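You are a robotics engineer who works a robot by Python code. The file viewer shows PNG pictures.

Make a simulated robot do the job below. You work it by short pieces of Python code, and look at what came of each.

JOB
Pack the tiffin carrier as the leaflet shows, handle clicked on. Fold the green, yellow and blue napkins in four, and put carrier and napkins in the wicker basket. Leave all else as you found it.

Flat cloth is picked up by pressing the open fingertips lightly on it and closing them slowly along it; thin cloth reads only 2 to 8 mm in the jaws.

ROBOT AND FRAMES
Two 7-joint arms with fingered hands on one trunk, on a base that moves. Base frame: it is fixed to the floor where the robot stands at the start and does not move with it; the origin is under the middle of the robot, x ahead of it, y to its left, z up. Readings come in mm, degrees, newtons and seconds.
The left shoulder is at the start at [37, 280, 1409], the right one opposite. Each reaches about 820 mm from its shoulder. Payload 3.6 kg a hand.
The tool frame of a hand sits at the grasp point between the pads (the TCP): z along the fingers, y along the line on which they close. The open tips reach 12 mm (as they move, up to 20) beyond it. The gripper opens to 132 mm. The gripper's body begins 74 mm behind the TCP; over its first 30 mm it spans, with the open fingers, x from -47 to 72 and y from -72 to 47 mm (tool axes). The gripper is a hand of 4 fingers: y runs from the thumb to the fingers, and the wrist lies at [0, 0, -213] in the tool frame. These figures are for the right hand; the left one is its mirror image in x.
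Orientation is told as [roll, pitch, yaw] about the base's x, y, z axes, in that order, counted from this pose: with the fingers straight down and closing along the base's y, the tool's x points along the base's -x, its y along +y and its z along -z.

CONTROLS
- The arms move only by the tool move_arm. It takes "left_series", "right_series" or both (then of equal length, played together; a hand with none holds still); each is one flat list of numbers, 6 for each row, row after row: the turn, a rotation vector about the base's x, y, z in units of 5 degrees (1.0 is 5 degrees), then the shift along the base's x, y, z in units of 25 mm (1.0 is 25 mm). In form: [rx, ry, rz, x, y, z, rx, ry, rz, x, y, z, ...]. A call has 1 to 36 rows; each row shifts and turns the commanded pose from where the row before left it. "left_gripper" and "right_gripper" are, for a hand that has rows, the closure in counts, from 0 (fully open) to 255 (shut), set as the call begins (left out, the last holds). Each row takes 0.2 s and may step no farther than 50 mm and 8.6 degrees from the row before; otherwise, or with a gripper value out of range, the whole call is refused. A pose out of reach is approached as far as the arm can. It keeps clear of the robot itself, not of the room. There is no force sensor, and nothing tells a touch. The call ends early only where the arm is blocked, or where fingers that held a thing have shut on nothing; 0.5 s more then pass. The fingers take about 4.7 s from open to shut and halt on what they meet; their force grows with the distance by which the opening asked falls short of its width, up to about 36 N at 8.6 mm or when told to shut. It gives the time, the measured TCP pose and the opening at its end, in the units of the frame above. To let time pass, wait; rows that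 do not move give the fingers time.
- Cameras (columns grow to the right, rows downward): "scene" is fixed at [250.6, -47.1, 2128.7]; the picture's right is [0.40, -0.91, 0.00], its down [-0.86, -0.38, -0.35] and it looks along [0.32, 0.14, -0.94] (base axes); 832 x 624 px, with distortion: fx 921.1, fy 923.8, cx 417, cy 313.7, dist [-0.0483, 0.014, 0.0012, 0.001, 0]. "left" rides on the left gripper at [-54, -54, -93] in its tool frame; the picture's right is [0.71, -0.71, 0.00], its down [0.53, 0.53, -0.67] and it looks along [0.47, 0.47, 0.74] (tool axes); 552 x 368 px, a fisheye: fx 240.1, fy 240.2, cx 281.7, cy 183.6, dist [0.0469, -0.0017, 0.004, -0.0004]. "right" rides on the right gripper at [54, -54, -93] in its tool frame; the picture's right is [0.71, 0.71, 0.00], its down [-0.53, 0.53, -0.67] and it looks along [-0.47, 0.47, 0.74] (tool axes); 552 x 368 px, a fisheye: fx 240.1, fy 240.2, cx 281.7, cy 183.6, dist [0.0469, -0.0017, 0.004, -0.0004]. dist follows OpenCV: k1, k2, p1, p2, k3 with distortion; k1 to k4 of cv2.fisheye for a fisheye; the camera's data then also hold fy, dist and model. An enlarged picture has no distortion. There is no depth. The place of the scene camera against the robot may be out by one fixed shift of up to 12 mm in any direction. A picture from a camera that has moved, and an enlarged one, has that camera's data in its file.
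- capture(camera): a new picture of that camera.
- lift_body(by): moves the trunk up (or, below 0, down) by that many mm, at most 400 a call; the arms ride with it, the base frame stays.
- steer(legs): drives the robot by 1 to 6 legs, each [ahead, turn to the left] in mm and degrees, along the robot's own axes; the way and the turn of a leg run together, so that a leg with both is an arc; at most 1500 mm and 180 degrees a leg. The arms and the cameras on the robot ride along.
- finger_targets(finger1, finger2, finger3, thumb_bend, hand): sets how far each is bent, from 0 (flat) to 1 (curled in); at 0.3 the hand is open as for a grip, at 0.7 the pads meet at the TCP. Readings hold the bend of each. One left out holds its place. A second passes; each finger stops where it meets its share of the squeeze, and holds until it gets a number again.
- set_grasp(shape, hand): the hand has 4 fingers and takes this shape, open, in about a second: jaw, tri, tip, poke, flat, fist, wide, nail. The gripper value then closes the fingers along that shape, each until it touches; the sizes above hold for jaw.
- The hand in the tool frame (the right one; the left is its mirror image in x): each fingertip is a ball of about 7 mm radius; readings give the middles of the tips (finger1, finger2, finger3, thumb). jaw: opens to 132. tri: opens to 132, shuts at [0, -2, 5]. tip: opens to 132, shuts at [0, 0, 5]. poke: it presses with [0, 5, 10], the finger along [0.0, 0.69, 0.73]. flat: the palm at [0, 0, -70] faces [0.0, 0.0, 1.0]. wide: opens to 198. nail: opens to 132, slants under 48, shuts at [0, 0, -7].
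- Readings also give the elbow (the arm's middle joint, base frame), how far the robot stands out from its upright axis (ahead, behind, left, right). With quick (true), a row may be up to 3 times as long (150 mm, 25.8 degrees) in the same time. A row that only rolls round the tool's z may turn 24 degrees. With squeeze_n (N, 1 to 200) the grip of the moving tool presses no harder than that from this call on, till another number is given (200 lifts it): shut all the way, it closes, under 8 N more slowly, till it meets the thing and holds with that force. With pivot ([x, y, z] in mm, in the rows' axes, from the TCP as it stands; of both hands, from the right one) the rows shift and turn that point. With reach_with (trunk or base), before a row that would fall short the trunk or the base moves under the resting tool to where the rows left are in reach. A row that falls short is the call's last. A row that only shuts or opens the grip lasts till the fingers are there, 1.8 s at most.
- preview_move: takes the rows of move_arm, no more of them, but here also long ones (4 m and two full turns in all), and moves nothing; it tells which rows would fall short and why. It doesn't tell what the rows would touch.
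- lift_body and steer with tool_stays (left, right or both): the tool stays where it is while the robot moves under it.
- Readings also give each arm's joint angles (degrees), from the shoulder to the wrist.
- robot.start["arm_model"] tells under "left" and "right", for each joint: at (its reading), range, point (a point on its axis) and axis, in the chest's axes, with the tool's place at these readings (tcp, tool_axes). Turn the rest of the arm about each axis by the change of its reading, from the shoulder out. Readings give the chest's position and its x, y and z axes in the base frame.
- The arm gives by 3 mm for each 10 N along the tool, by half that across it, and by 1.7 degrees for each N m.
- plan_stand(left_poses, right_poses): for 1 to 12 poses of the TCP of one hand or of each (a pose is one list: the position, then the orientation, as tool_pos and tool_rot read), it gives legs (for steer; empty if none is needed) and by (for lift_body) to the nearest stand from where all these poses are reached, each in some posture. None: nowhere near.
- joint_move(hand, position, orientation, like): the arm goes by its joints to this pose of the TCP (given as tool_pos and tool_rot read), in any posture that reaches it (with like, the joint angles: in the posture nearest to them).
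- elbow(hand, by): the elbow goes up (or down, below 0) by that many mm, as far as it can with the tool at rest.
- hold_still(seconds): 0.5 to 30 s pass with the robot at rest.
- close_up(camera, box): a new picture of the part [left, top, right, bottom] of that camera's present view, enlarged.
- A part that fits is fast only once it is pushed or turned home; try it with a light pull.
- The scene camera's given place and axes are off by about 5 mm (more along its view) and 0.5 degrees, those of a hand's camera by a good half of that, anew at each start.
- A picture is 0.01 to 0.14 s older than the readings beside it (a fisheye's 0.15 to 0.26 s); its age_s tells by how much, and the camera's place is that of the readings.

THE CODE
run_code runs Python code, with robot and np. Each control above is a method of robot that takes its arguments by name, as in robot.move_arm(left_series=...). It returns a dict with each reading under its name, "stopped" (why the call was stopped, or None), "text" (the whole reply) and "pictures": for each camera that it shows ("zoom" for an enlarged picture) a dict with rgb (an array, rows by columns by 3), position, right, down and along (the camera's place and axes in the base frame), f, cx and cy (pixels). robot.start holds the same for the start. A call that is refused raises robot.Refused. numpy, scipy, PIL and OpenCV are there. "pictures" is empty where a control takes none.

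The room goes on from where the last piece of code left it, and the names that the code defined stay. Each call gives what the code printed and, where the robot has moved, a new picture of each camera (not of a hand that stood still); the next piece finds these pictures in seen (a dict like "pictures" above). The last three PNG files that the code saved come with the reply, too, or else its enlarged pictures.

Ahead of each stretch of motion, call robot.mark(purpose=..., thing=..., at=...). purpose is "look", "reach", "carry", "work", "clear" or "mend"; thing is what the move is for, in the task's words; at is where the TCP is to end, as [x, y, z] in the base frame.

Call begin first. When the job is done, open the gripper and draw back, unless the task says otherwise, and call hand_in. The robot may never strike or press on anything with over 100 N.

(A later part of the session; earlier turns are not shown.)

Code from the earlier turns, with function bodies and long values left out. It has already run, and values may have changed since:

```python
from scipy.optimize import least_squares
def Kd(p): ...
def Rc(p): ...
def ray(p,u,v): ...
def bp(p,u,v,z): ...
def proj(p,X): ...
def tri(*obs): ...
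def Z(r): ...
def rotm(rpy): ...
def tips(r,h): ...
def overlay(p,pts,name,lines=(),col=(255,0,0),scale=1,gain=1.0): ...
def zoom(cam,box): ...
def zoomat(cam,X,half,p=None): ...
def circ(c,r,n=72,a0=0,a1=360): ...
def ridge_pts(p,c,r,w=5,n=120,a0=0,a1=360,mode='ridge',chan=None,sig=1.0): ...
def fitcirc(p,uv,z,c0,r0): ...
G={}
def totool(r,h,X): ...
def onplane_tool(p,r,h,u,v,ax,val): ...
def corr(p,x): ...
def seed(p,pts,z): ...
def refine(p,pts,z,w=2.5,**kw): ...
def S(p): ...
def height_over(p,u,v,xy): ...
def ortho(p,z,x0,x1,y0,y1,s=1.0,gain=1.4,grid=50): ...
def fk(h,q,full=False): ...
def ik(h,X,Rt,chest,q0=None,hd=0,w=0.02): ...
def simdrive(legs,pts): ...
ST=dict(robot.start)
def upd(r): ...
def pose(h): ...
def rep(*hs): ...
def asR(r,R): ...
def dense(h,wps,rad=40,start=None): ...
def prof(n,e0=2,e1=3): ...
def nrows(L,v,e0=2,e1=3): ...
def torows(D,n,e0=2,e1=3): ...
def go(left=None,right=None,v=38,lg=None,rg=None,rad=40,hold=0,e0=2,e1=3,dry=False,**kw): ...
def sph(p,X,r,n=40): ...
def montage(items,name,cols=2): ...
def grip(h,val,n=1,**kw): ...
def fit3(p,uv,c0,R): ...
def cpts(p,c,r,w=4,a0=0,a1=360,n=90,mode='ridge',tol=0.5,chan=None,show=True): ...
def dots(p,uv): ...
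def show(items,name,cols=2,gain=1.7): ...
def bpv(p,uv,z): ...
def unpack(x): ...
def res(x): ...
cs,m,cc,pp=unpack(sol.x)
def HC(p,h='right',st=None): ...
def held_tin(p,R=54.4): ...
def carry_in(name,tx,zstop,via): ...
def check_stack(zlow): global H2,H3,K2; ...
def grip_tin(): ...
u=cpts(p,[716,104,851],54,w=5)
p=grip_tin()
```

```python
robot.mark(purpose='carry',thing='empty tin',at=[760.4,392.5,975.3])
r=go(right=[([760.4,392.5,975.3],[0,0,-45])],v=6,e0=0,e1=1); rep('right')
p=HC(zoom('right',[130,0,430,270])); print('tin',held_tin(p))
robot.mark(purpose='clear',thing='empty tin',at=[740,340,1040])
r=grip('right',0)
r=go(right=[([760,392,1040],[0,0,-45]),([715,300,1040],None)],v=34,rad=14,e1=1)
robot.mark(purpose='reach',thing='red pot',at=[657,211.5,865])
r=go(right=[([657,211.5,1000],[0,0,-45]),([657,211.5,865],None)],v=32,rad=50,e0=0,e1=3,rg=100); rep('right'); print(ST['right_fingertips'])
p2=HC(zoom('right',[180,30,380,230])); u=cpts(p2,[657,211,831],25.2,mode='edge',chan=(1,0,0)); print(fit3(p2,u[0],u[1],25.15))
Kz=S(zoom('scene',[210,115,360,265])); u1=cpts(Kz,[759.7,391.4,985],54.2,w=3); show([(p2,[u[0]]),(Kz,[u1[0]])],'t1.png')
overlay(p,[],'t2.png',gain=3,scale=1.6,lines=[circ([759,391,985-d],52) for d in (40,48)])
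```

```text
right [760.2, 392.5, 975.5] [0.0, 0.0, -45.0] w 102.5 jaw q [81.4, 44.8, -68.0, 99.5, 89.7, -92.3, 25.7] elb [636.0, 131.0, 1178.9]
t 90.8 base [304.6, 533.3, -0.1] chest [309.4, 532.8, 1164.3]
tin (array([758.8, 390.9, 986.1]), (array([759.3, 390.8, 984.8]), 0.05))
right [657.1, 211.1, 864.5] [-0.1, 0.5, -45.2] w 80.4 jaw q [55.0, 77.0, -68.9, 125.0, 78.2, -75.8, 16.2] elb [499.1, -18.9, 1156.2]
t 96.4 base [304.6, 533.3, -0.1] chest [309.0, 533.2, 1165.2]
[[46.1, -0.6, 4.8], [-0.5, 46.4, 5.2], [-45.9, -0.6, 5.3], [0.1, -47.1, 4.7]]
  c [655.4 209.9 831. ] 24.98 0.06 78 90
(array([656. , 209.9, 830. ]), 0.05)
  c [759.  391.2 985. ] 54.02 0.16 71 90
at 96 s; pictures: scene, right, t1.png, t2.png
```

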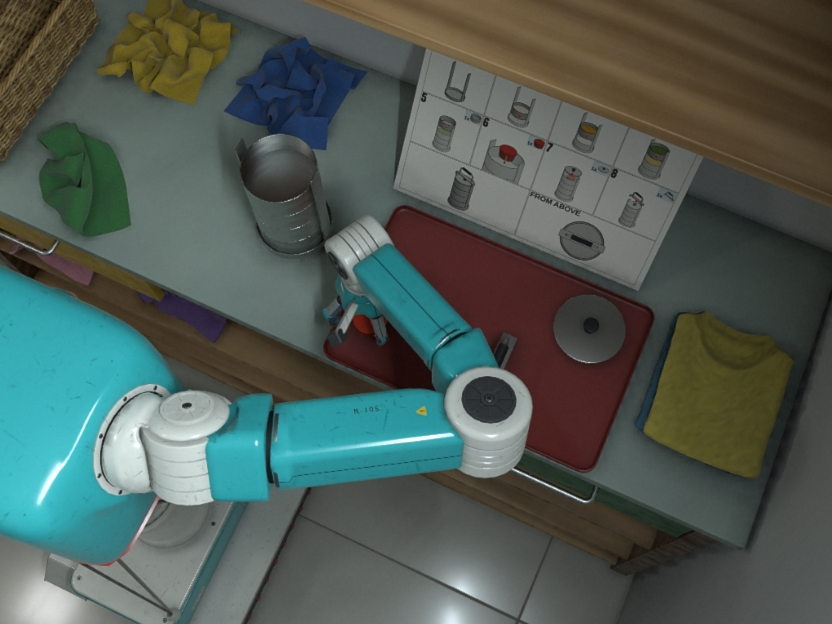

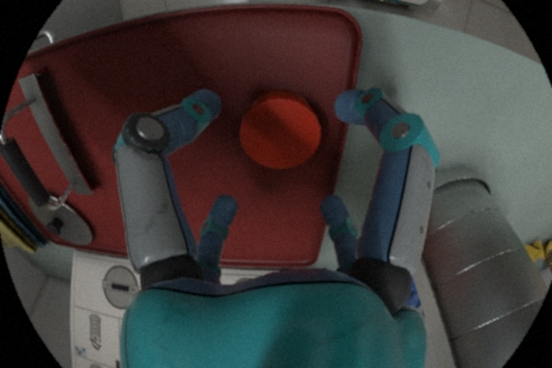

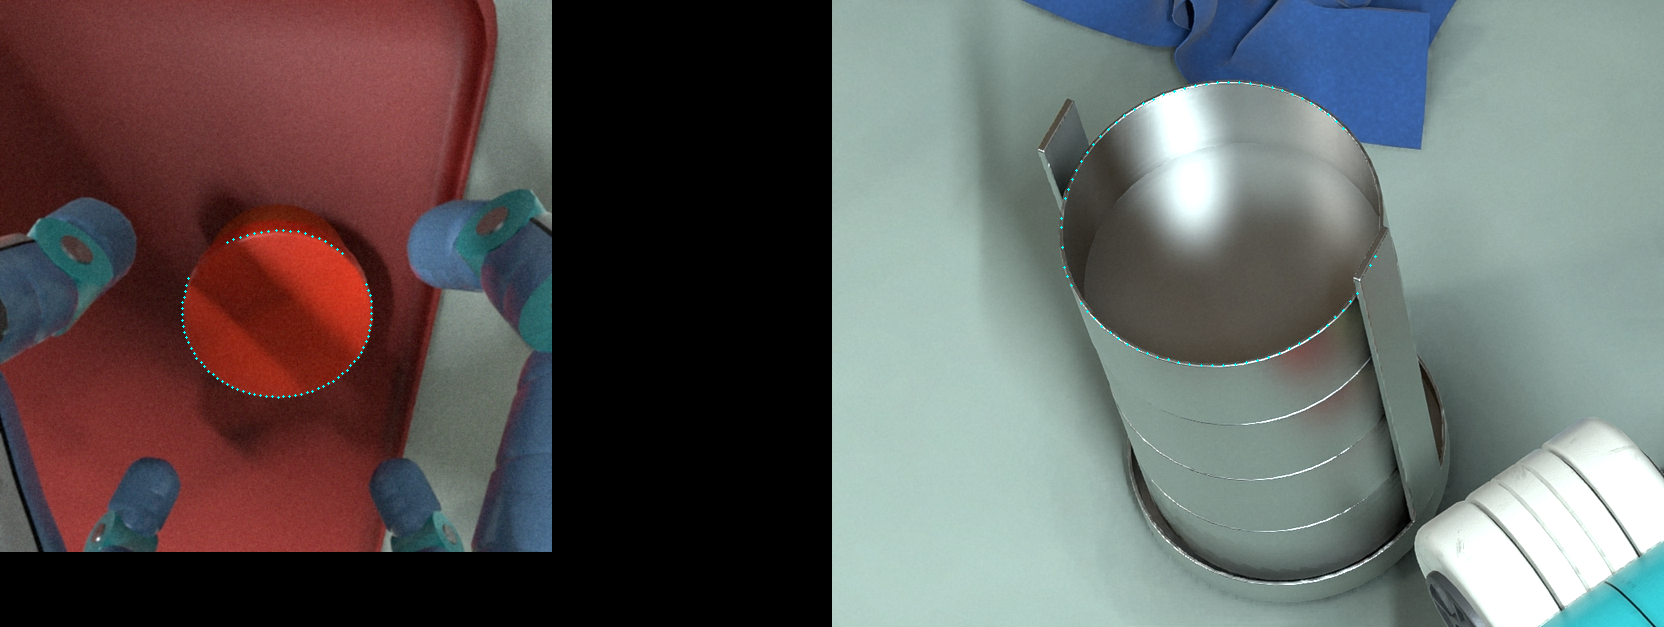

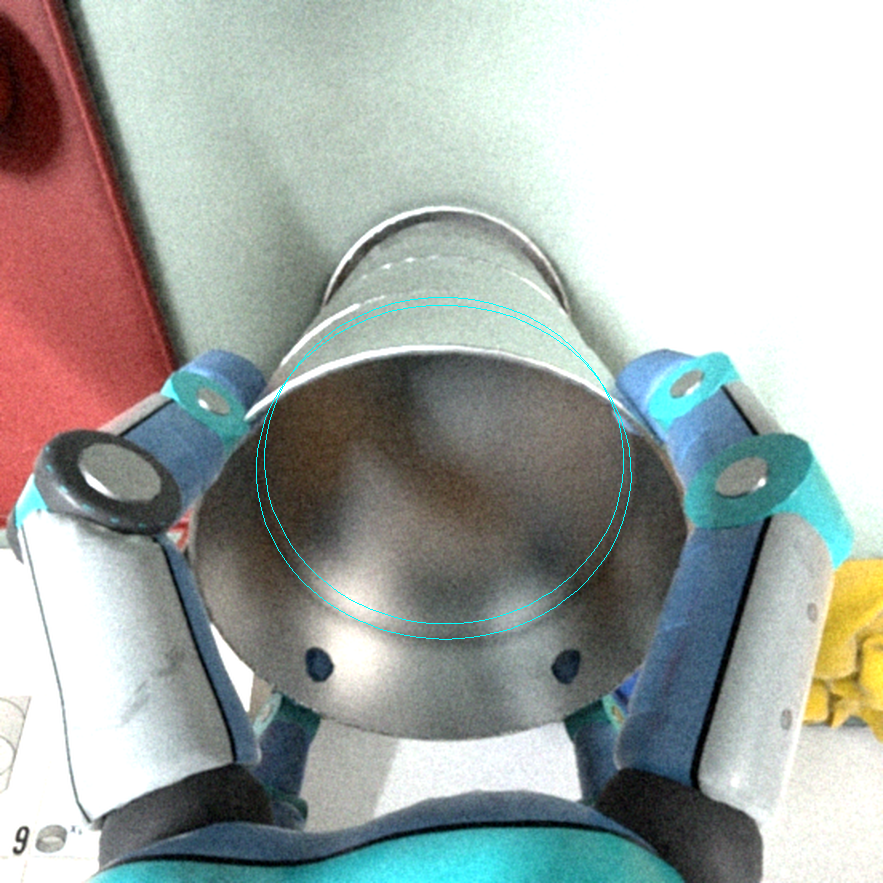

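```python
for d in (38,40,42,44,46): print(d,proj(Kz,circ([759.3,391.3,985-d],53.2,n=200))[:,1].min())
Bs=S(G['red'][0])
for z in (800,802,804): print(z,proj(Bs,circ([656,211.1,z],23.2,n=200))[:,1].max())
overlay(Bs,[],'t2.png',gain=1.6,lines=[circ([656,211.1,831.6],25.1),circ([656,211.1,802],23.2)])
robot.mark(purpose='reach',thing='red pot',at=[656.6,211,828.5])
r=go(right=[([656.6,211,828.5],[0,0,-45])],v=14,rg=130)
r=grip('right',255,squeeze_n=8); rep('right'); print(ST['right_fingertips'],ST['right_bend'])
p2=HC(zoom('right',[130,0,430,270])); u=cpts(p2,[656,210,830],25.2,w=2.5,mode='edge',chan=(1,0,0)); print(fit3(p2,u[0],u[1],25.15)); show([(p2,[u[0]])],'t1.png',gain=2)
```

```text
38 141.37019629633346
40 144.30629525189988
42 147.23422282688955
44 150.1540130862346
46 153.06569990578316
800 443.83869838566693
802 441.3187108500239
804 438.7919369846468
right [656.7, 211.2, 828.7] [0.1, -0.1, -44.7] w 45.6 jaw q [51.6, 74.2, -71.0, 122.7, 72.4, -73.1, 16.3] elb [501.0, -16.0, 1134.8]
t 99.1 base [304.6, 533.3, -0.1] chest [309.0, 533.1, 1165.2]
[[29.5, -0.4, 4.3], [0.0, 29.6, 4.6], [-27.1, 0.0, 5.7], [-0.6, -27.4, 5.1]] [0.57, 0.57, 0.58, 0.57]
  c [658.8 209.8 830. ] 26.15 0.15 75 90
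(array([655.7, 209.8, 833.5]), 0.09)
at 99 s; pictures: scene, right, t2.png, t1.png
```

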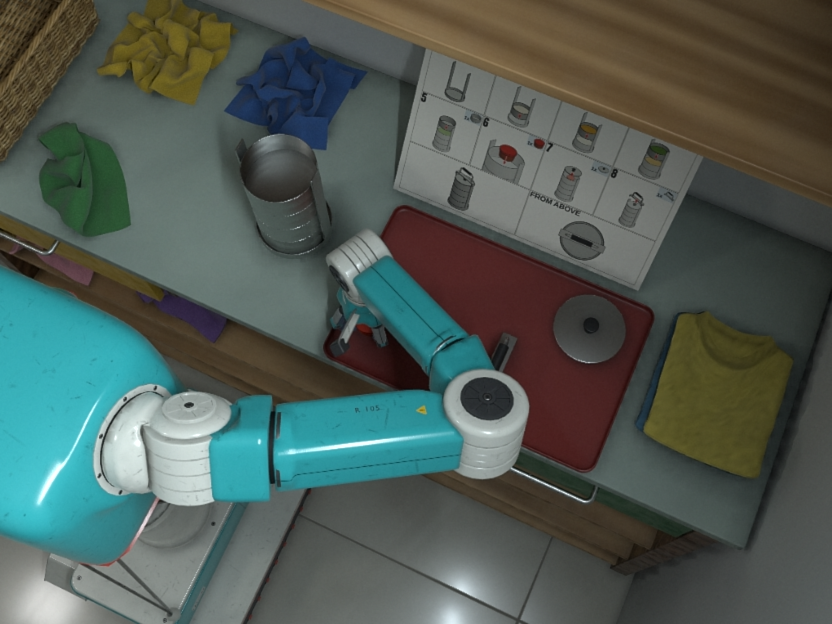

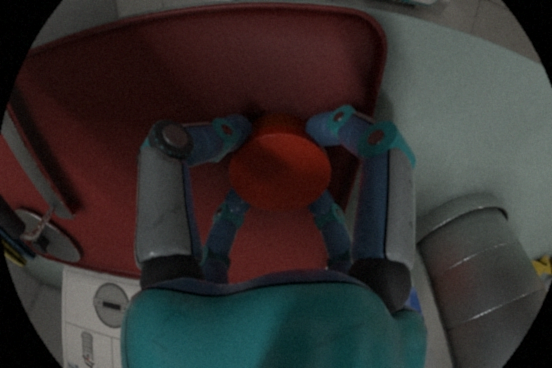

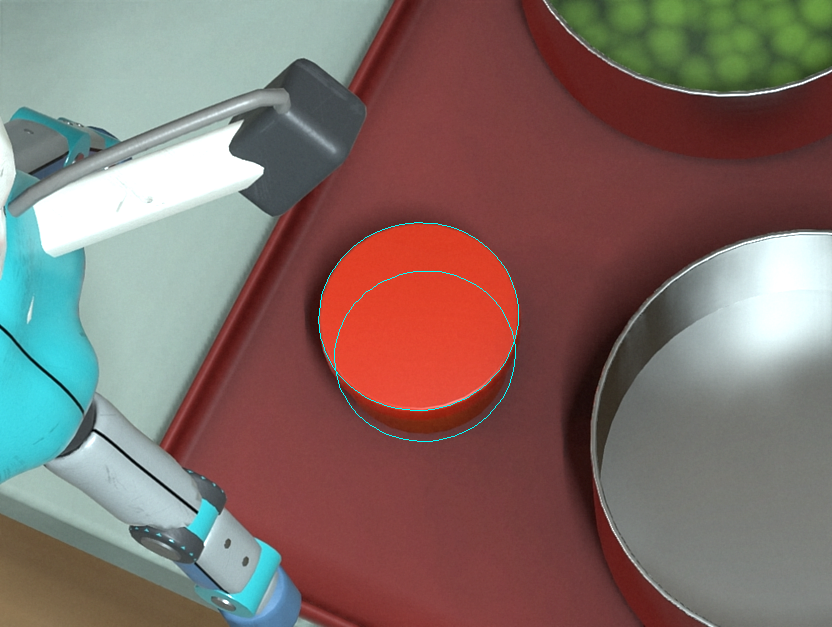

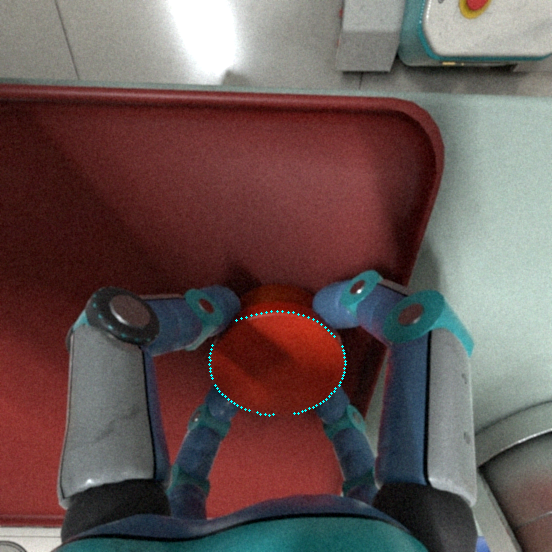

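```python
for nm,(u,v) in dict(dip=(205,303),pip=(125,305)).items(): print(nm,onplane_tool(p2,ST,'right',u,v,0,7.5))
for nm,(u,v) in dict(dip=(358,287),pip=(411,315)).items(): print(nm,onplane_tool(p2,ST,'right',u,v,1,-7.5))
robot.mark(purpose='carry',thing='red pot',at=[760,392,969])
r=go(right=[([657,211,900],[0,0,-45]),([690,270,1045],None),([760,392,1045],None),([760,392,1000],None)],v=32,rad=40); rep('right')
p2=HC(zoom('right',[130,0,430,270])); u=cpts(p2,pose('right')[0]+[-1,-1.2,4.8],25.2,w=2.5,mode='edge',chan=(1,0,0)); print(fit3(p2,u[0],u[1],25.15)); u1=cpts(p2,[759,391,985],54.2,w=3,a0=120,a1=240); show([(p2,[u[0],u1[0]])],'t1.png',gain=2)
```

```text
dip [  7.5 -38.8 -11.3]
pip [  7.5 -55.  -33.1]
dip [40.7 -7.5 -4.1]
pip [ 49.5  -7.5 -30.9]
right [760.2, 392.0, 1000.3] [-0.2, 0.0, -44.8] w 45.6 jaw q [83.4, 45.3, -66.7, 99.1, 92.0, -94.3, 25.3] elb [636.0, 131.1, 1193.1]
t 102.8 base [304.6, 533.3, -0.1] chest [309.3, 533.1, 1166.5]
  c [ 759.   390.9 1005.1] 25.05 0.1 82 90
(array([ 759.3,  390.9, 1004.8]), 0.08)
  c [759.  391.2 985. ] 54.38 0.05 90 90
at 103 s; pictures: scene, right, t1.png
```

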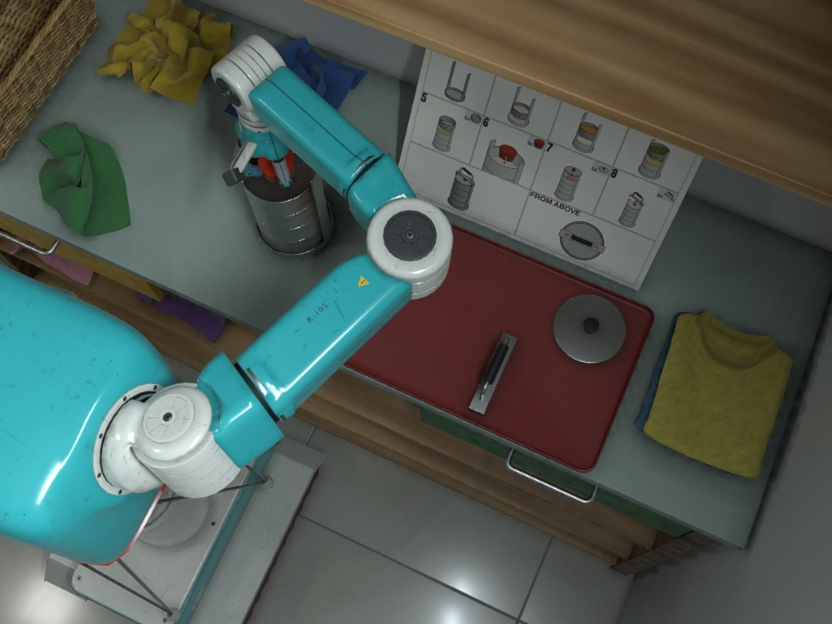

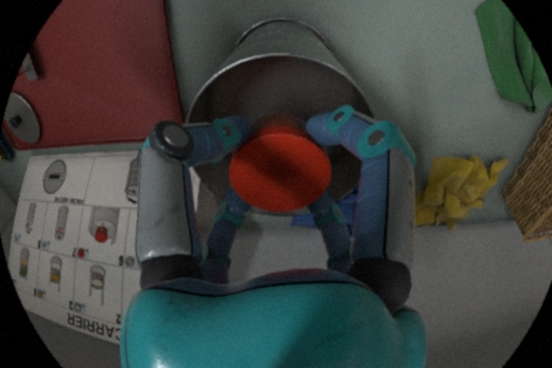

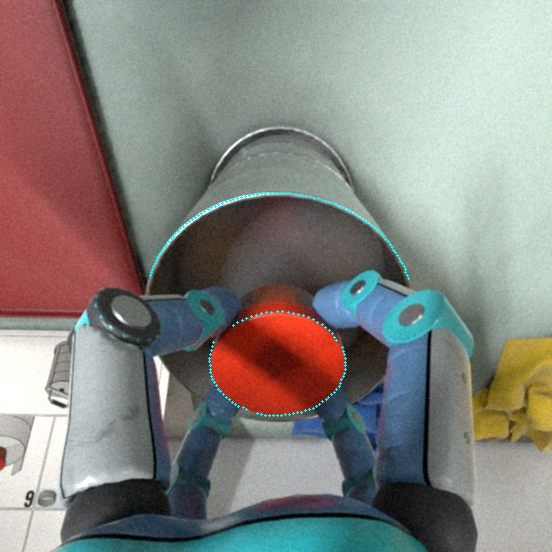

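```python
r=go(right=[([760,392.2,969],[0,0,-45])],v=10,e1=2); rep('right'); print(ST['right_fingertips'])
robot.mark(purpose='clear',thing='red pot',at=[760,392,1035])
r=grip('right',150); print(ST['right_fingertips'],ST['right_grip_width'])
r=go(right=[([760,392.2,1035],[0,0,-45])],v=24,e1=1); rep('right')
p2=HC(zoom('right',[130,0,430,270])); u=cpts(p2,[759,391,972],25.2,w=4,mode='edge',chan=(1,0,0)); print(fit3(p2,u[0],u[1],25.15)); u1=cpts(p2,[759,391,985],54.2,w=3,a0=120,a1=240); show([(p2,[u[0],u1[0]])],'t1.png',gain=2)
Ls=S(G['lid'][0]); print(bp(Ls,423,293,830),height_over(Ls,423,293,cc['lid'][:2]),cc['lid'])
```

```text
right [760.2, 392.3, 970.0] [0.4, -0.2, -45.3] w 45.4 jaw q [80.4, 44.7, -68.2, 99.7, 88.5, -91.5, 26.0] elb [635.1, 130.0, 1176.1]
t 104.5 base [304.6, 533.3, -0.1] chest [309.0, 533.1, 1166.5]
[[28.0, -0.7, 4.7], [0.0, 28.1, 4.0], [-27.2, -0.4, 4.1], [0.1, -27.7, 5.2]]
[[29.0, 0.8, 3.9], [0.2, 30.1, 3.7], [-28.7, -0.4, 3.4], [-0.2, -32.2, 5.1]] 51.4
right [759.1, 391.7, 1033.8] [-0.2, 0.1, -44.8] w 55.4 jaw q [85.9, 45.8, -64.2, 98.3, 94.9, -97.7, 25.2] elb [636.0, 133.1, 1208.1]
t 107.6 base [304.6, 533.3, -0.1] chest [309.2, 533.1, 1166.5]
  c [761.  388.1 972. ] 25.72 0.19 69 90
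(array([759.2, 388.3, 975.8]), 0.12)
  c [763.7 392.9 985. ] 56.11 0.08 90 90
[779.9 -96.  830. ] (array([780.6, -96. , 828.3]), 0.1) [780.6 -95.9 811.7  54.8]
at 108 s; pictures: scene, right, t1.png
```

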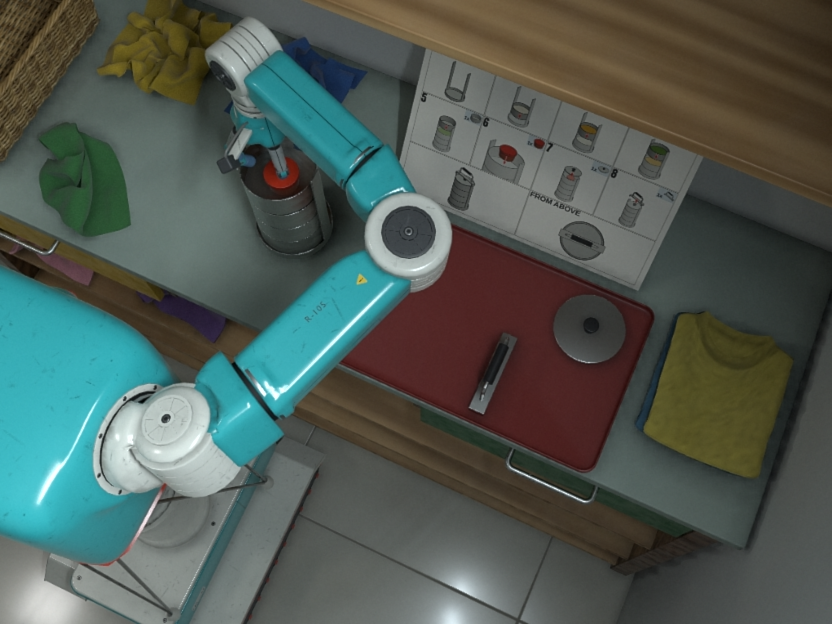

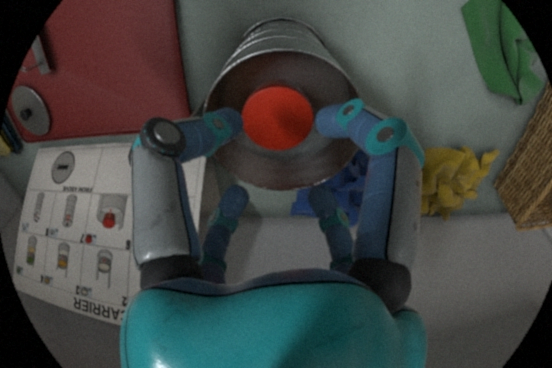

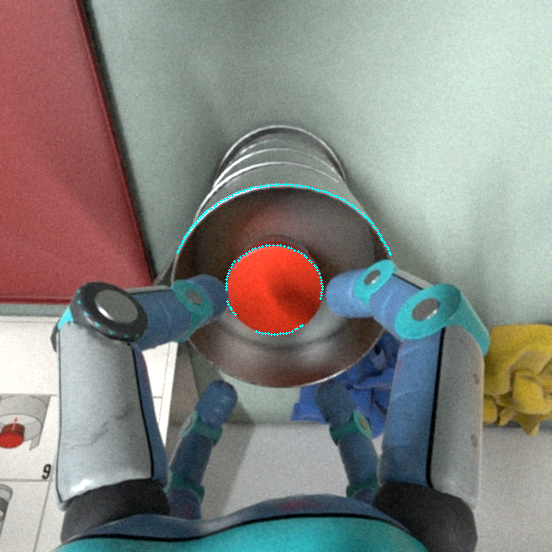

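```python
Kz2=S(zoom('scene',[225,135,345,225])); overlay(Kz2,[],'t1.png',gain=1.7,scale=1.3,lines=[circ([759.3,391.3,985],54.4),circ([759.9,391.2,941.3],54.4)])
p3=HC(zoom('right',[195,5,370,125])); overlay(p3,[],'t2.png',gain=2,scale=1.7)
u=cpts(p2,[762,392,989],54.2,w=4,a0=120,a1=240); print(fit3(p2,u[0],u[1],54.35))
uf=ridge_pts(p2,[762,392.5,989],55,w=3,a0=-30,a1=30,n=30,mode='edge'); print(fit3(p2,np.r_[u[0],uf],u[1],54.6))
```

```text
c [761.4 392.8 989. ] 54.54 0.09 90 90
(array([761.1, 392.8, 989.5]), 0.09)
(array([761.7, 392.9, 987.1]), 0.12)
at 108 s; pictures: t1.png, t2.png
```

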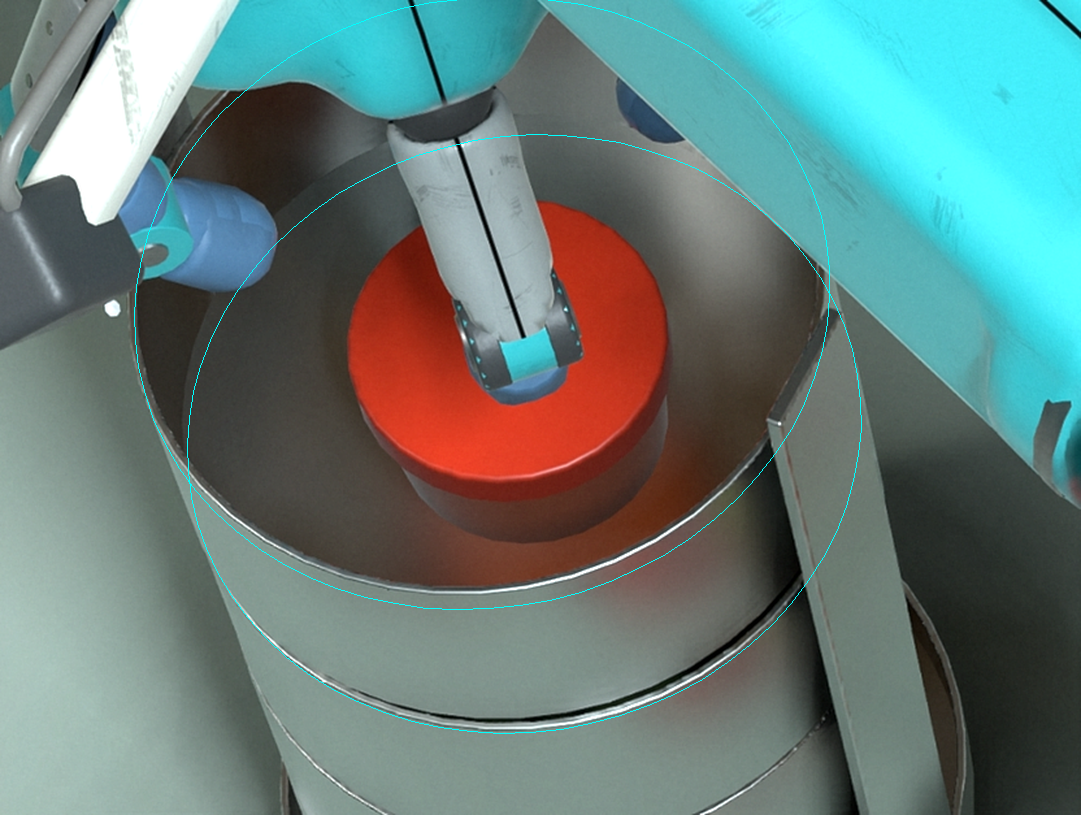

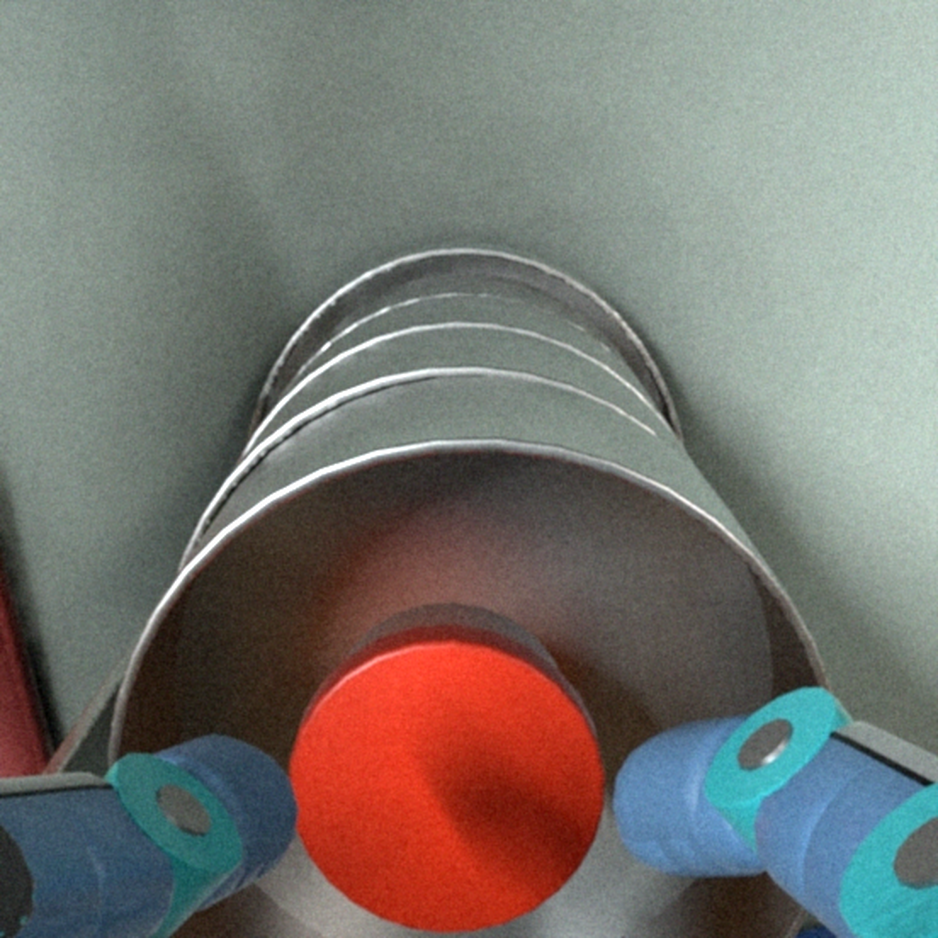

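```python
def fit_tilt(obs,c0,R):
    def f(x):
        n=np.array([x[3]/1000,x[4]/1000,1]); n/=np.linalg.norm(n); o=[]
        for p,uv,dr in obs:
            d=np.array([ray(p,u,v) for u,v in uv]); t=((x[:3]-p['position'])@n)/(d@n); P=p['position']+d*t[:,None]
            o.append(np.linalg.norm(P-x[:3],axis=1)-R-dr)
        return np.concatenate(o)
    s=least_squares(f,np.r_[c0,0,0],loss='cauchy',f_scale=.3); return s.x[:3],np.degrees(s.x[3:]/1000).round(2).tolist(),round(float(np.median(np.abs(s.fun))),2)
us=cpts(Kz2,[761.5,393,986],54.4,w=2,a0=110,a1=260)
uf=ridge_pts(p2,[761.7,392.9,987],55,w=2,a0=-40,a1=40,n=40,mode='edge')
print(fit_tilt([(Kz2,us[0],0),(p2,u[0],0),(p2,uf,.6)],[761,392,986],54.35))
for z in (941.3,897,852.5):
    a=cpts(p3,[759,391,z],54.4,w=2,a0=135,a1=225); print(fit3(p3,a[0],a[1],54.35))
a=cpts(p3,[759,391,817],59.7,w=2,a0=125,a1=235); print(fit3(p3,a[0],a[1],59.7))
a=cpts(Kz2,[760,391.5,941.3],54.4,w=1.5,a0=160,a1=255)
```

```text
c [761.3 393.2 986. ] 54.51 0.05 80 90
(array([761.3, 392.9, 986.6]), [-0.58, -0.17], 0.18)
  c [762.6 391.5 941.3] 56.56 0.06 84 90
(array([759.5, 391.4, 948.2]), 0.05)
  c [760.8 391.1 897. ] 55.86 0.05 90 90
(array([758.7, 391.1, 903.3]), 0.05)
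  c [759.8 390.9 852.5] 55.56 0.04 79 90
(array([758. , 391. , 860.2]), 0.04)
  c [759.7 390.8 817. ] 60.86 0.05 90 90
(array([758.2, 390.8, 823. ]), 0.05)
  c [761.2 392.1 941.3] 54.85 0.07 90 90
at 108 s; pictures: none, as the robot has not moved
```

```python
robot.mark(purpose='reach',thing='lid',at=[782,-97,858])
r=go(right=[([760,260,1040],[0,0,-45]),([782,-80,900],None),([782,-97,858],None)],v=40,rad=70,rg=150); rep('right')
p2=HC(zoom('right',[170,20,390,240])); u=cpts(p2,[781,-97,808],55,w=5,mode='edge',chan=(0,1,0)); print(fit3(p2,u[0],u[1],54.8))
show([(p2,[u[0]])],'t1.png',gain=2)
Kz=S(zoom('scene',[210,115,360,265])); overlay(Kz,[],'t2.png',gain=1.5); u1=cpts(Kz,[761,393,986],54.2,w=3); a=cpts(Kz,[759,389,974],25.2,w=4,mode='edge',chan=(1,-1,0))
```

```text
right [781.8, -96.7, 858.0] [-0.2, 0.1, -44.9] w 55.4 jaw q [54.5, 72.7, -63.8, 50.6, 95.1, -76.5, -57.1] elb [513.2, -9.9, 1138.0]
t 111.4 base [304.6, 533.3, -0.1] chest [309.4, 533.0, 1161.2]
  c [782.1 -97.6 808. ] 54.23 0.08 77 90
(array([782.9, -97.7, 806.5]), 0.06)
  c [760.9 393.  986. ] 54.01 0.13 73 90
  c [759.4 388.9 974. ] 25.08 0.07 84 90
at 111 s; pictures: scene, right, t1.png, t2.png
```

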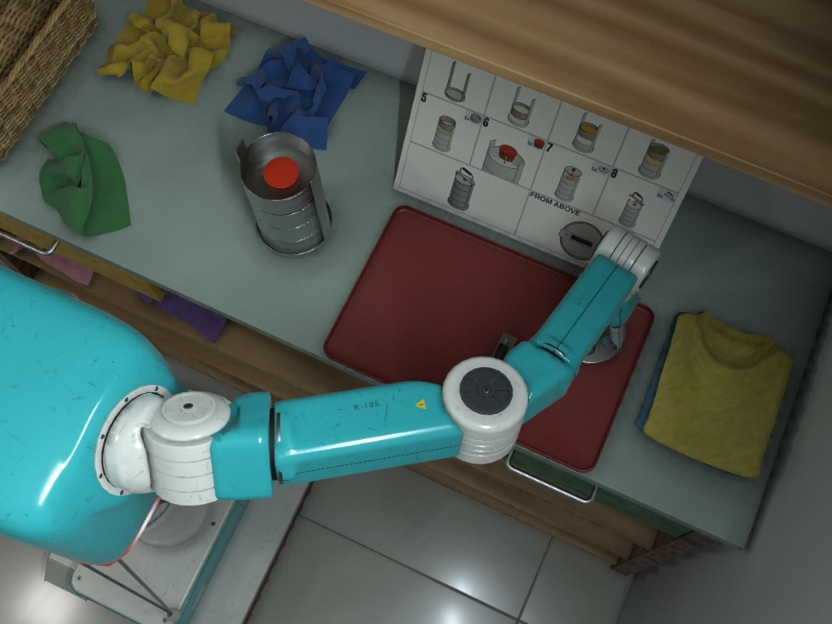

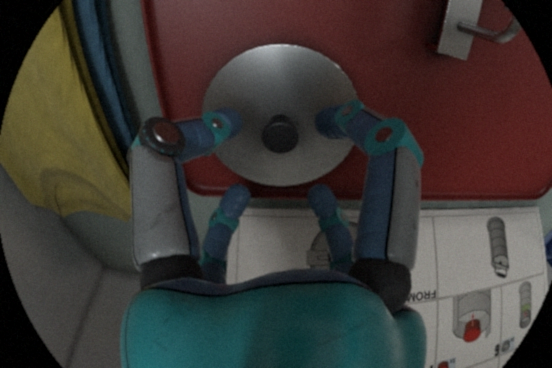

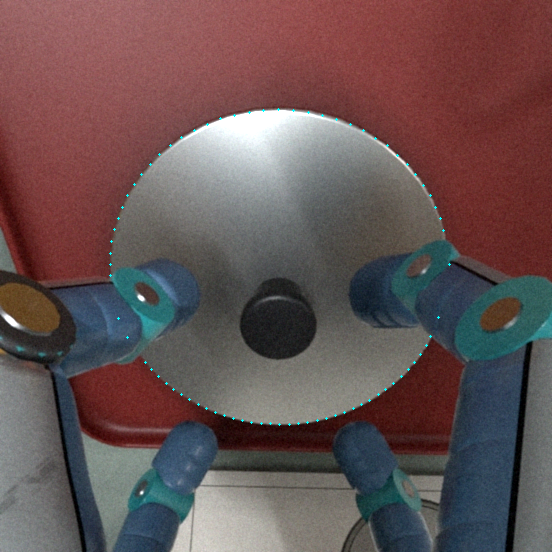

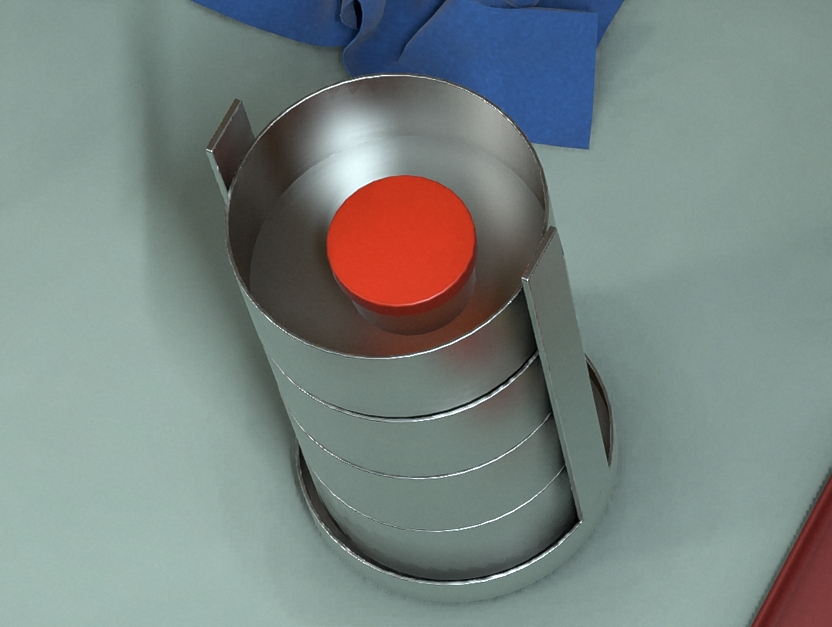

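```python
robot.mark(purpose='reach',thing='lid',at=[783.3,-96.7,822])
r=go(right=[([783.3,-96.7,822],[0,0,-45])],v=14,rg=180)
r=grip('right',255,squeeze_n=10); rep('right'); print(ST['right_fingertips'],ST['right_bend'])
def lidfit(c):
    p=HC(zoom('right',[130,10,430,280])); u=cpts(p,c,54.8,w=3,mode='edge',chan=(0,1,0)); x=fit3(p,u[0],u[1],54.8); print('lid',x,x[0]-pose('right')[0]); return p,u
p2,u=lidfit([783,-97.7,807]); show([(p2,[u[0]])],'t1.png',gain=2)
```

```text
right [783.2, -96.7, 823.3] [0.2, -0.1, -45.0] w 19.2 jaw q [51.7, 67.7, -63.2, 44.5, 94.4, -72.8, -59.8] elb [522.0, 1.8, 1120.0]
t 114.6 base [304.6, 533.3, -0.1] chest [308.7, 533.0, 1169.0]
[[19.1, -0.2, 3.1], [0.4, 16.1, 3.1], [-7.3, -0.4, 3.0], [0.3, -9.8, 3.4]] [0.64, 0.66, 0.71, 0.67]
  c [784.5 -95.  807. ] 55.03 1.13 19 90
lid (array([784.2, -95.2, 807.4]), 0.21) [  1.    1.5 -15.9]
at 115 s; pictures: scene, right, t1.png
```

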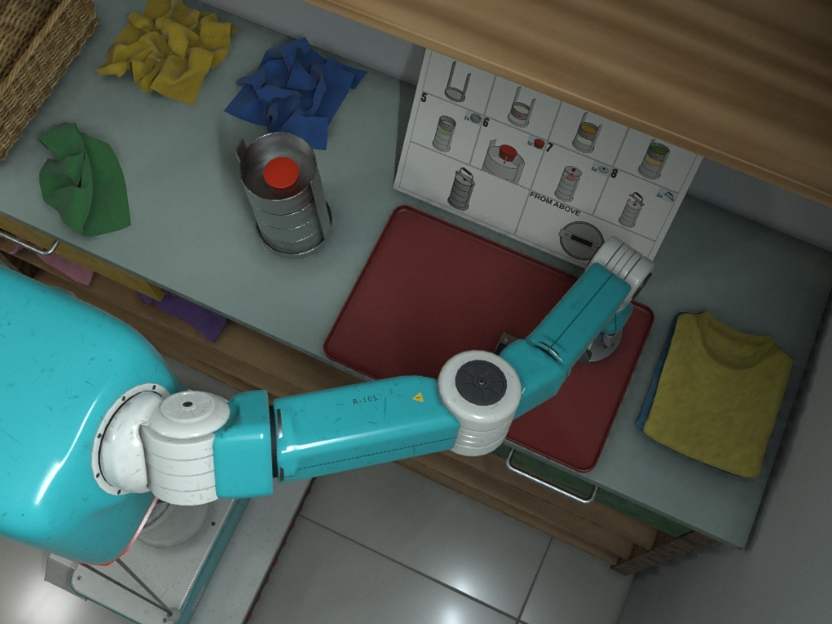

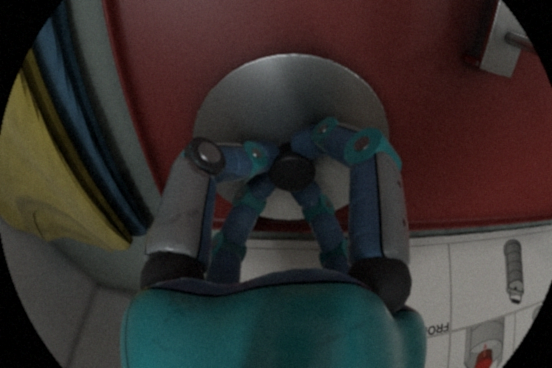

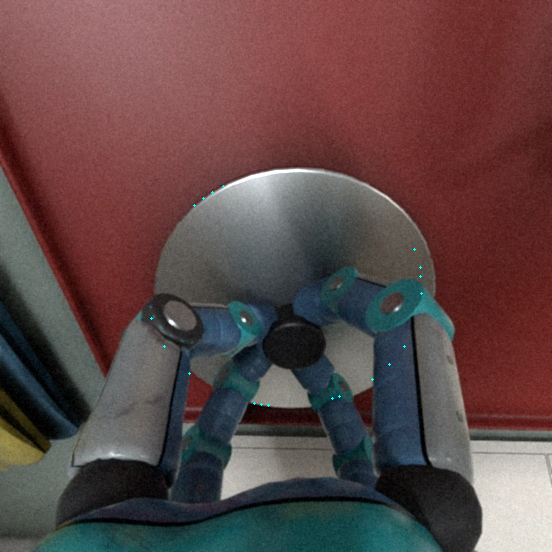

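```python
def lid_edge(p,c):
    c=np.array(c,float)
    for w in (4,2):
        a=ridge_pts(p,c,54.8,w=w,a0=110,a1=250,n=50,mode='edge',chan=(0,1,0)); b=ridge_pts(p,c,54.8,w=w,a0=-18,a1=12,n=14,mode='edge',chan=(0,1,0))
        c,e=fit3(p,np.r_[a,b],c,54.8)
    return a,b,c,e
c0,_=seed(p2,[(155,280),(200,200),(300,168),(400,208),(435,280),(290,408)],808)
a,b,c,e=lid_edge(p2,c0); print(c,e,c-pose('right')[0]); print(fit_tilt([(p2,a,0),(p2,b,0)],c,54.8))
Kl=S(zoom('scene',[540,290,660,380]))
show([(p2,[a,b]),(Kl,[proj(Kl,circ(cc['lid'],54.8))])],'t1.png',gain=2)
print('knob',height_over(p2,294,343,c[:2]))
```

```text
[782.1 -91.8 809.9] 0.05 [ -1.1   4.9 -13.4]
(array([782.1, -91.8, 809.9]), [0.0, -0.29], 0.04)
knob (array([782.1, -91.8, 823.7]), 0.1)
at 115 s; pictures: t1.png
```

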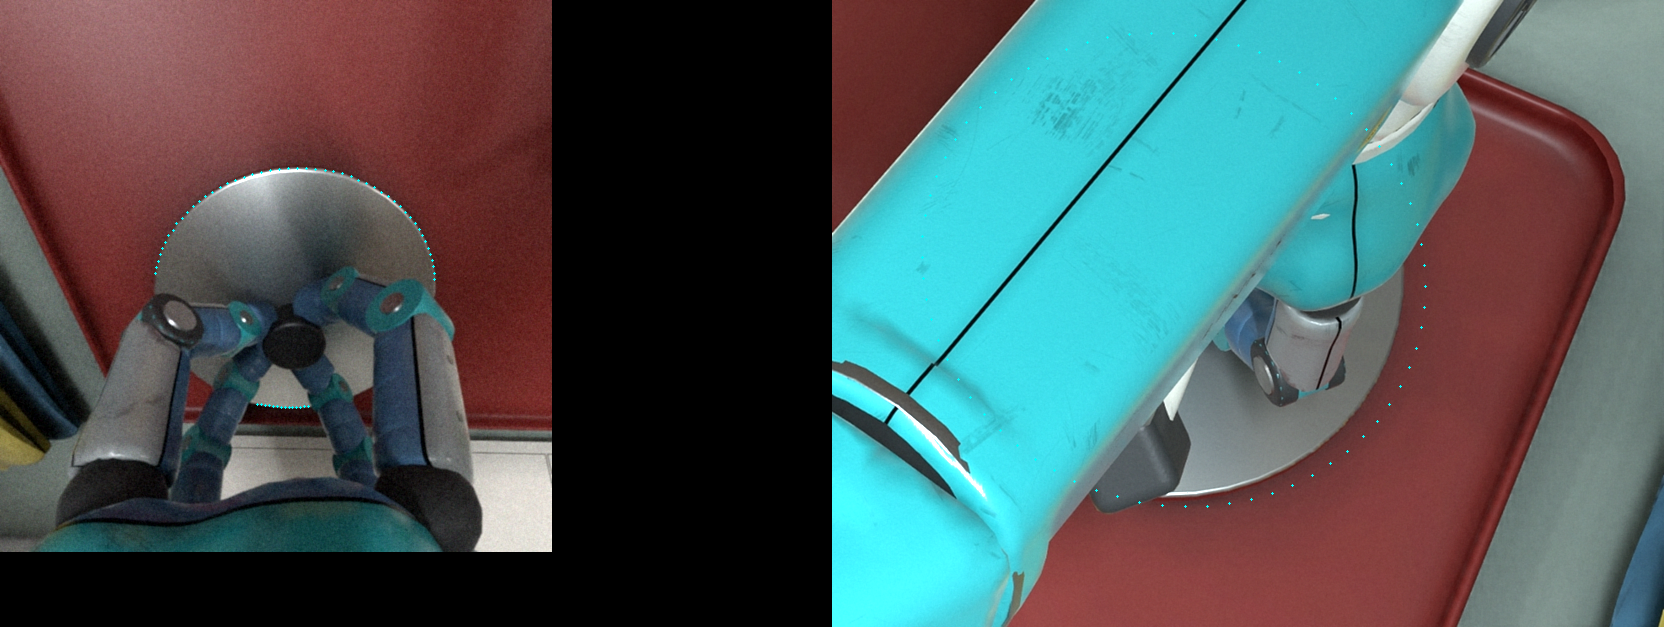

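```python
robot.mark(purpose='carry',thing='lid',at=[761.5,387.5,1036])
r=go(right=[([783,-96,880],[0,0,-45]),([762,200,1045],None),([761.5,387.5,1036],None)],v=36,rad=60); rep('right'); print(ST['right_fingertips'])
p2=HC(zoom('right',[130,10,430,280])); a,b,c,e=lid_edge(p2,pose('right')[0]+[-1.1,4.9,-13.4]); print(c,e,c-pose('right')[0]); print(fit_tilt([(p2,a,0),(p2,b,0)],c,54.8))
u=cpts(p2,[761,393,986],54.4,w=3,a0=135,a1=225); print(fit3(p2,u[0],u[1],54.4))
Kz=S(zoom('scene',[215,120,345,225])); us=cpts(Kz,c+[0,0,1],54.8,w=2.5,a0=150,a1=260); ut=cpts(Kz,[761,393,986],54.4,w=2,a0=150,a1=250)
show([(p2,[a,b,u[0]]),(Kz,[us[0],ut[0]])],'t1.png',gain=2)
```

```text
right [761.8, 388.5, 1034.2] [0.0, 0.0, -45.3] w 18.2 jaw q [85.1, 46.0, -63.7, 98.2, 94.1, -97.8, 25.1] elb [634.9, 130.9, 1208.0]
t 118.9 base [304.6, 533.3, -0.1] chest [309.0, 532.8, 1169.0]
[[19.1, -0.2, 3.1], [-0.3, 15.9, 2.1], [-7.3, -0.4, 3.0], [0.3, -9.8, 3.4]]
[ 760.2  393.7 1022.4] 0.2 [ -1.6   5.2 -11.8]
(array([ 760.8,  393.6, 1019.8]), [-2.31, -0.65], 0.09)
  c [760.6 394.2 986. ] 54.58 0.04 87 90
(array([760.3, 394.1, 986.7]), 0.04)
  c [ 757.7  392.4 1023.4] 53.12 0.05 90 90
  c [761.4 393.2 986. ] 54.55 0.05 90 90
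at 119 s; pictures: scene, right, t1.png
```

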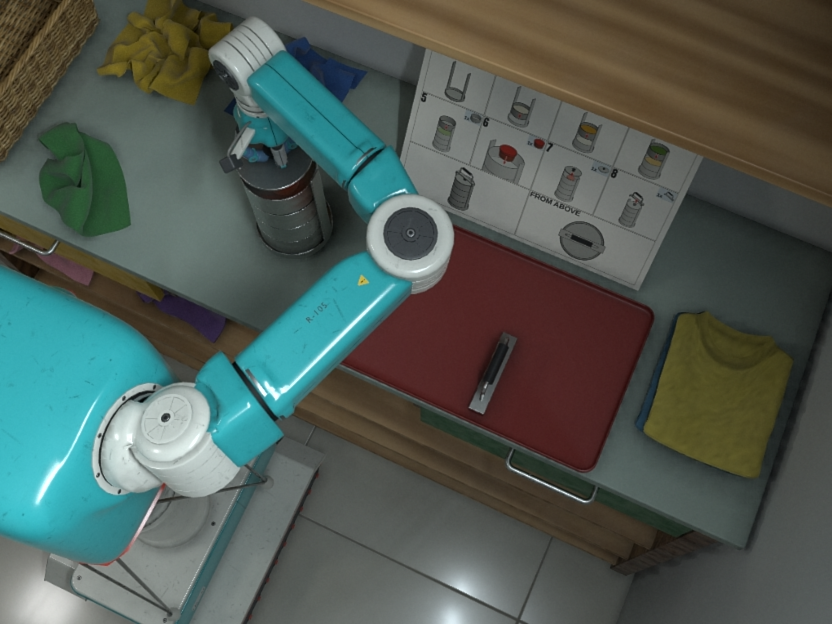

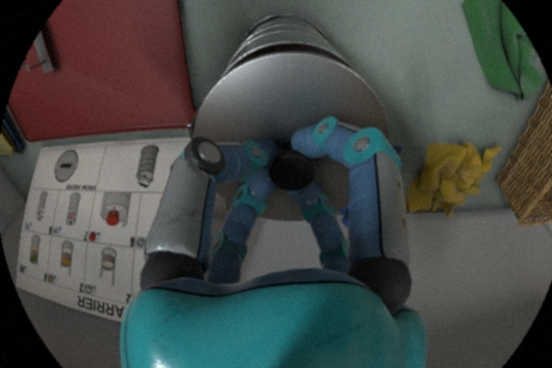

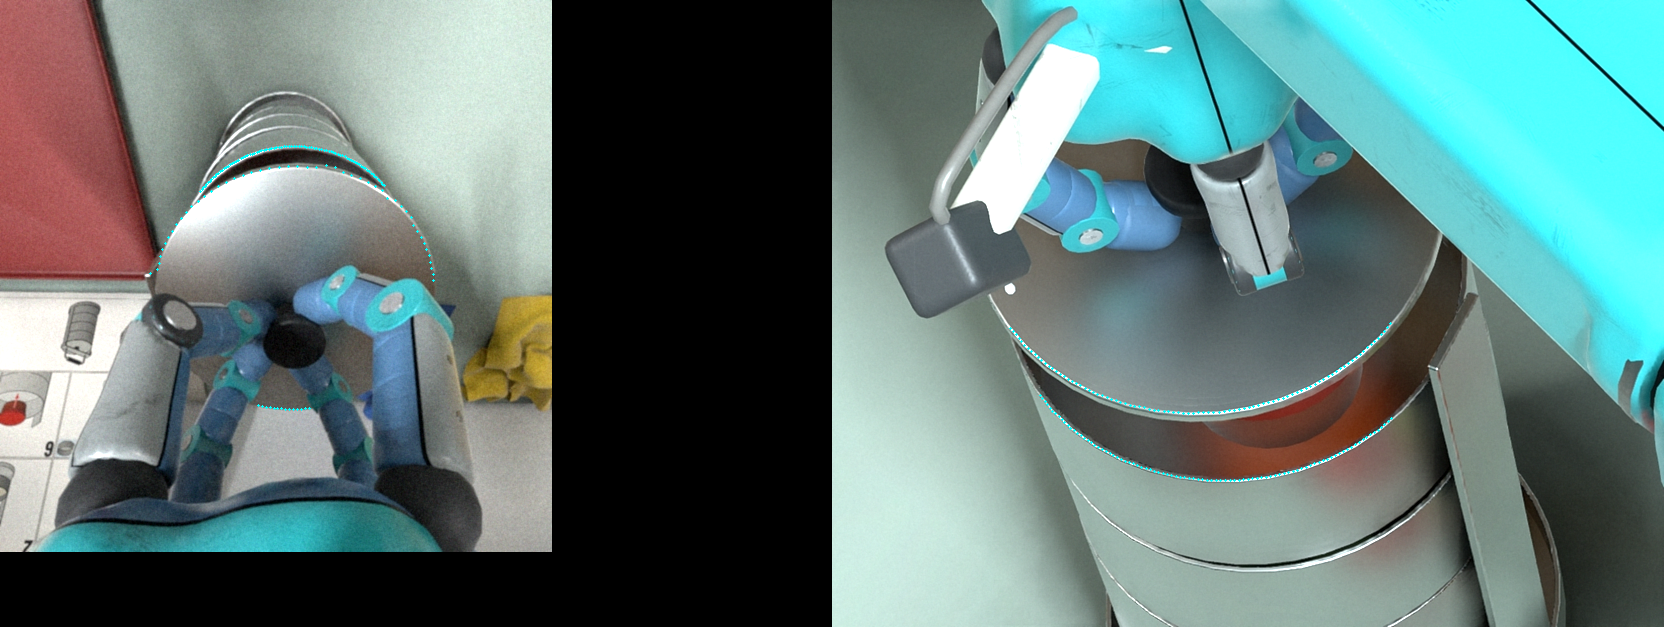

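```python
robot.mark(purpose='carry',thing='lid',at=[761,387.4,1001.5])
r=go(right=[([761,387.4,1026],[0,0,-45]),([761,387.4,1001.5],None)],v=8,rad=3,e0=1,e1=2); rep('right'); print(ST['right_fingertips'])
p2=HC(zoom('right',[130,10,430,280])); a,b,c,e=lid_edge(p2,pose('right')[0]+[-1.3,5.1,-13]); print(c,e,c-pose('right')[0]); print(fit_tilt([(p2,a,0),(p2,b,0)],c,54.8))
Kz=S(zoom('scene',[225,135,345,225]))
show([(p2,[a,b]),(Kz,[])],'t1.png',gain=2)
```

```text
right [761.0, 386.8, 1002.0] [0.0, 0.1, -44.8] w 18.0 jaw q [81.9, 45.7, -65.1, 99.3, 91.1, -95.2, 24.6] elb [634.0, 127.0, 1190.1]
t 120.6 base [304.6, 533.3, -0.1] chest [308.9, 532.9, 1169.0]
[[19.1, -0.2, 3.1], [-0.3, 15.9, 2.1], [-7.3, -0.4, 3.0], [0.3, -9.8, 3.4]]
[759.5 391.9 989.6] 0.2 [ -1.5   5.1 -12.4]
(array([760.1, 391.8, 987.4]), [-2.07, -1.45], 0.06)
at 121 s; pictures: scene, right, t1.png
```

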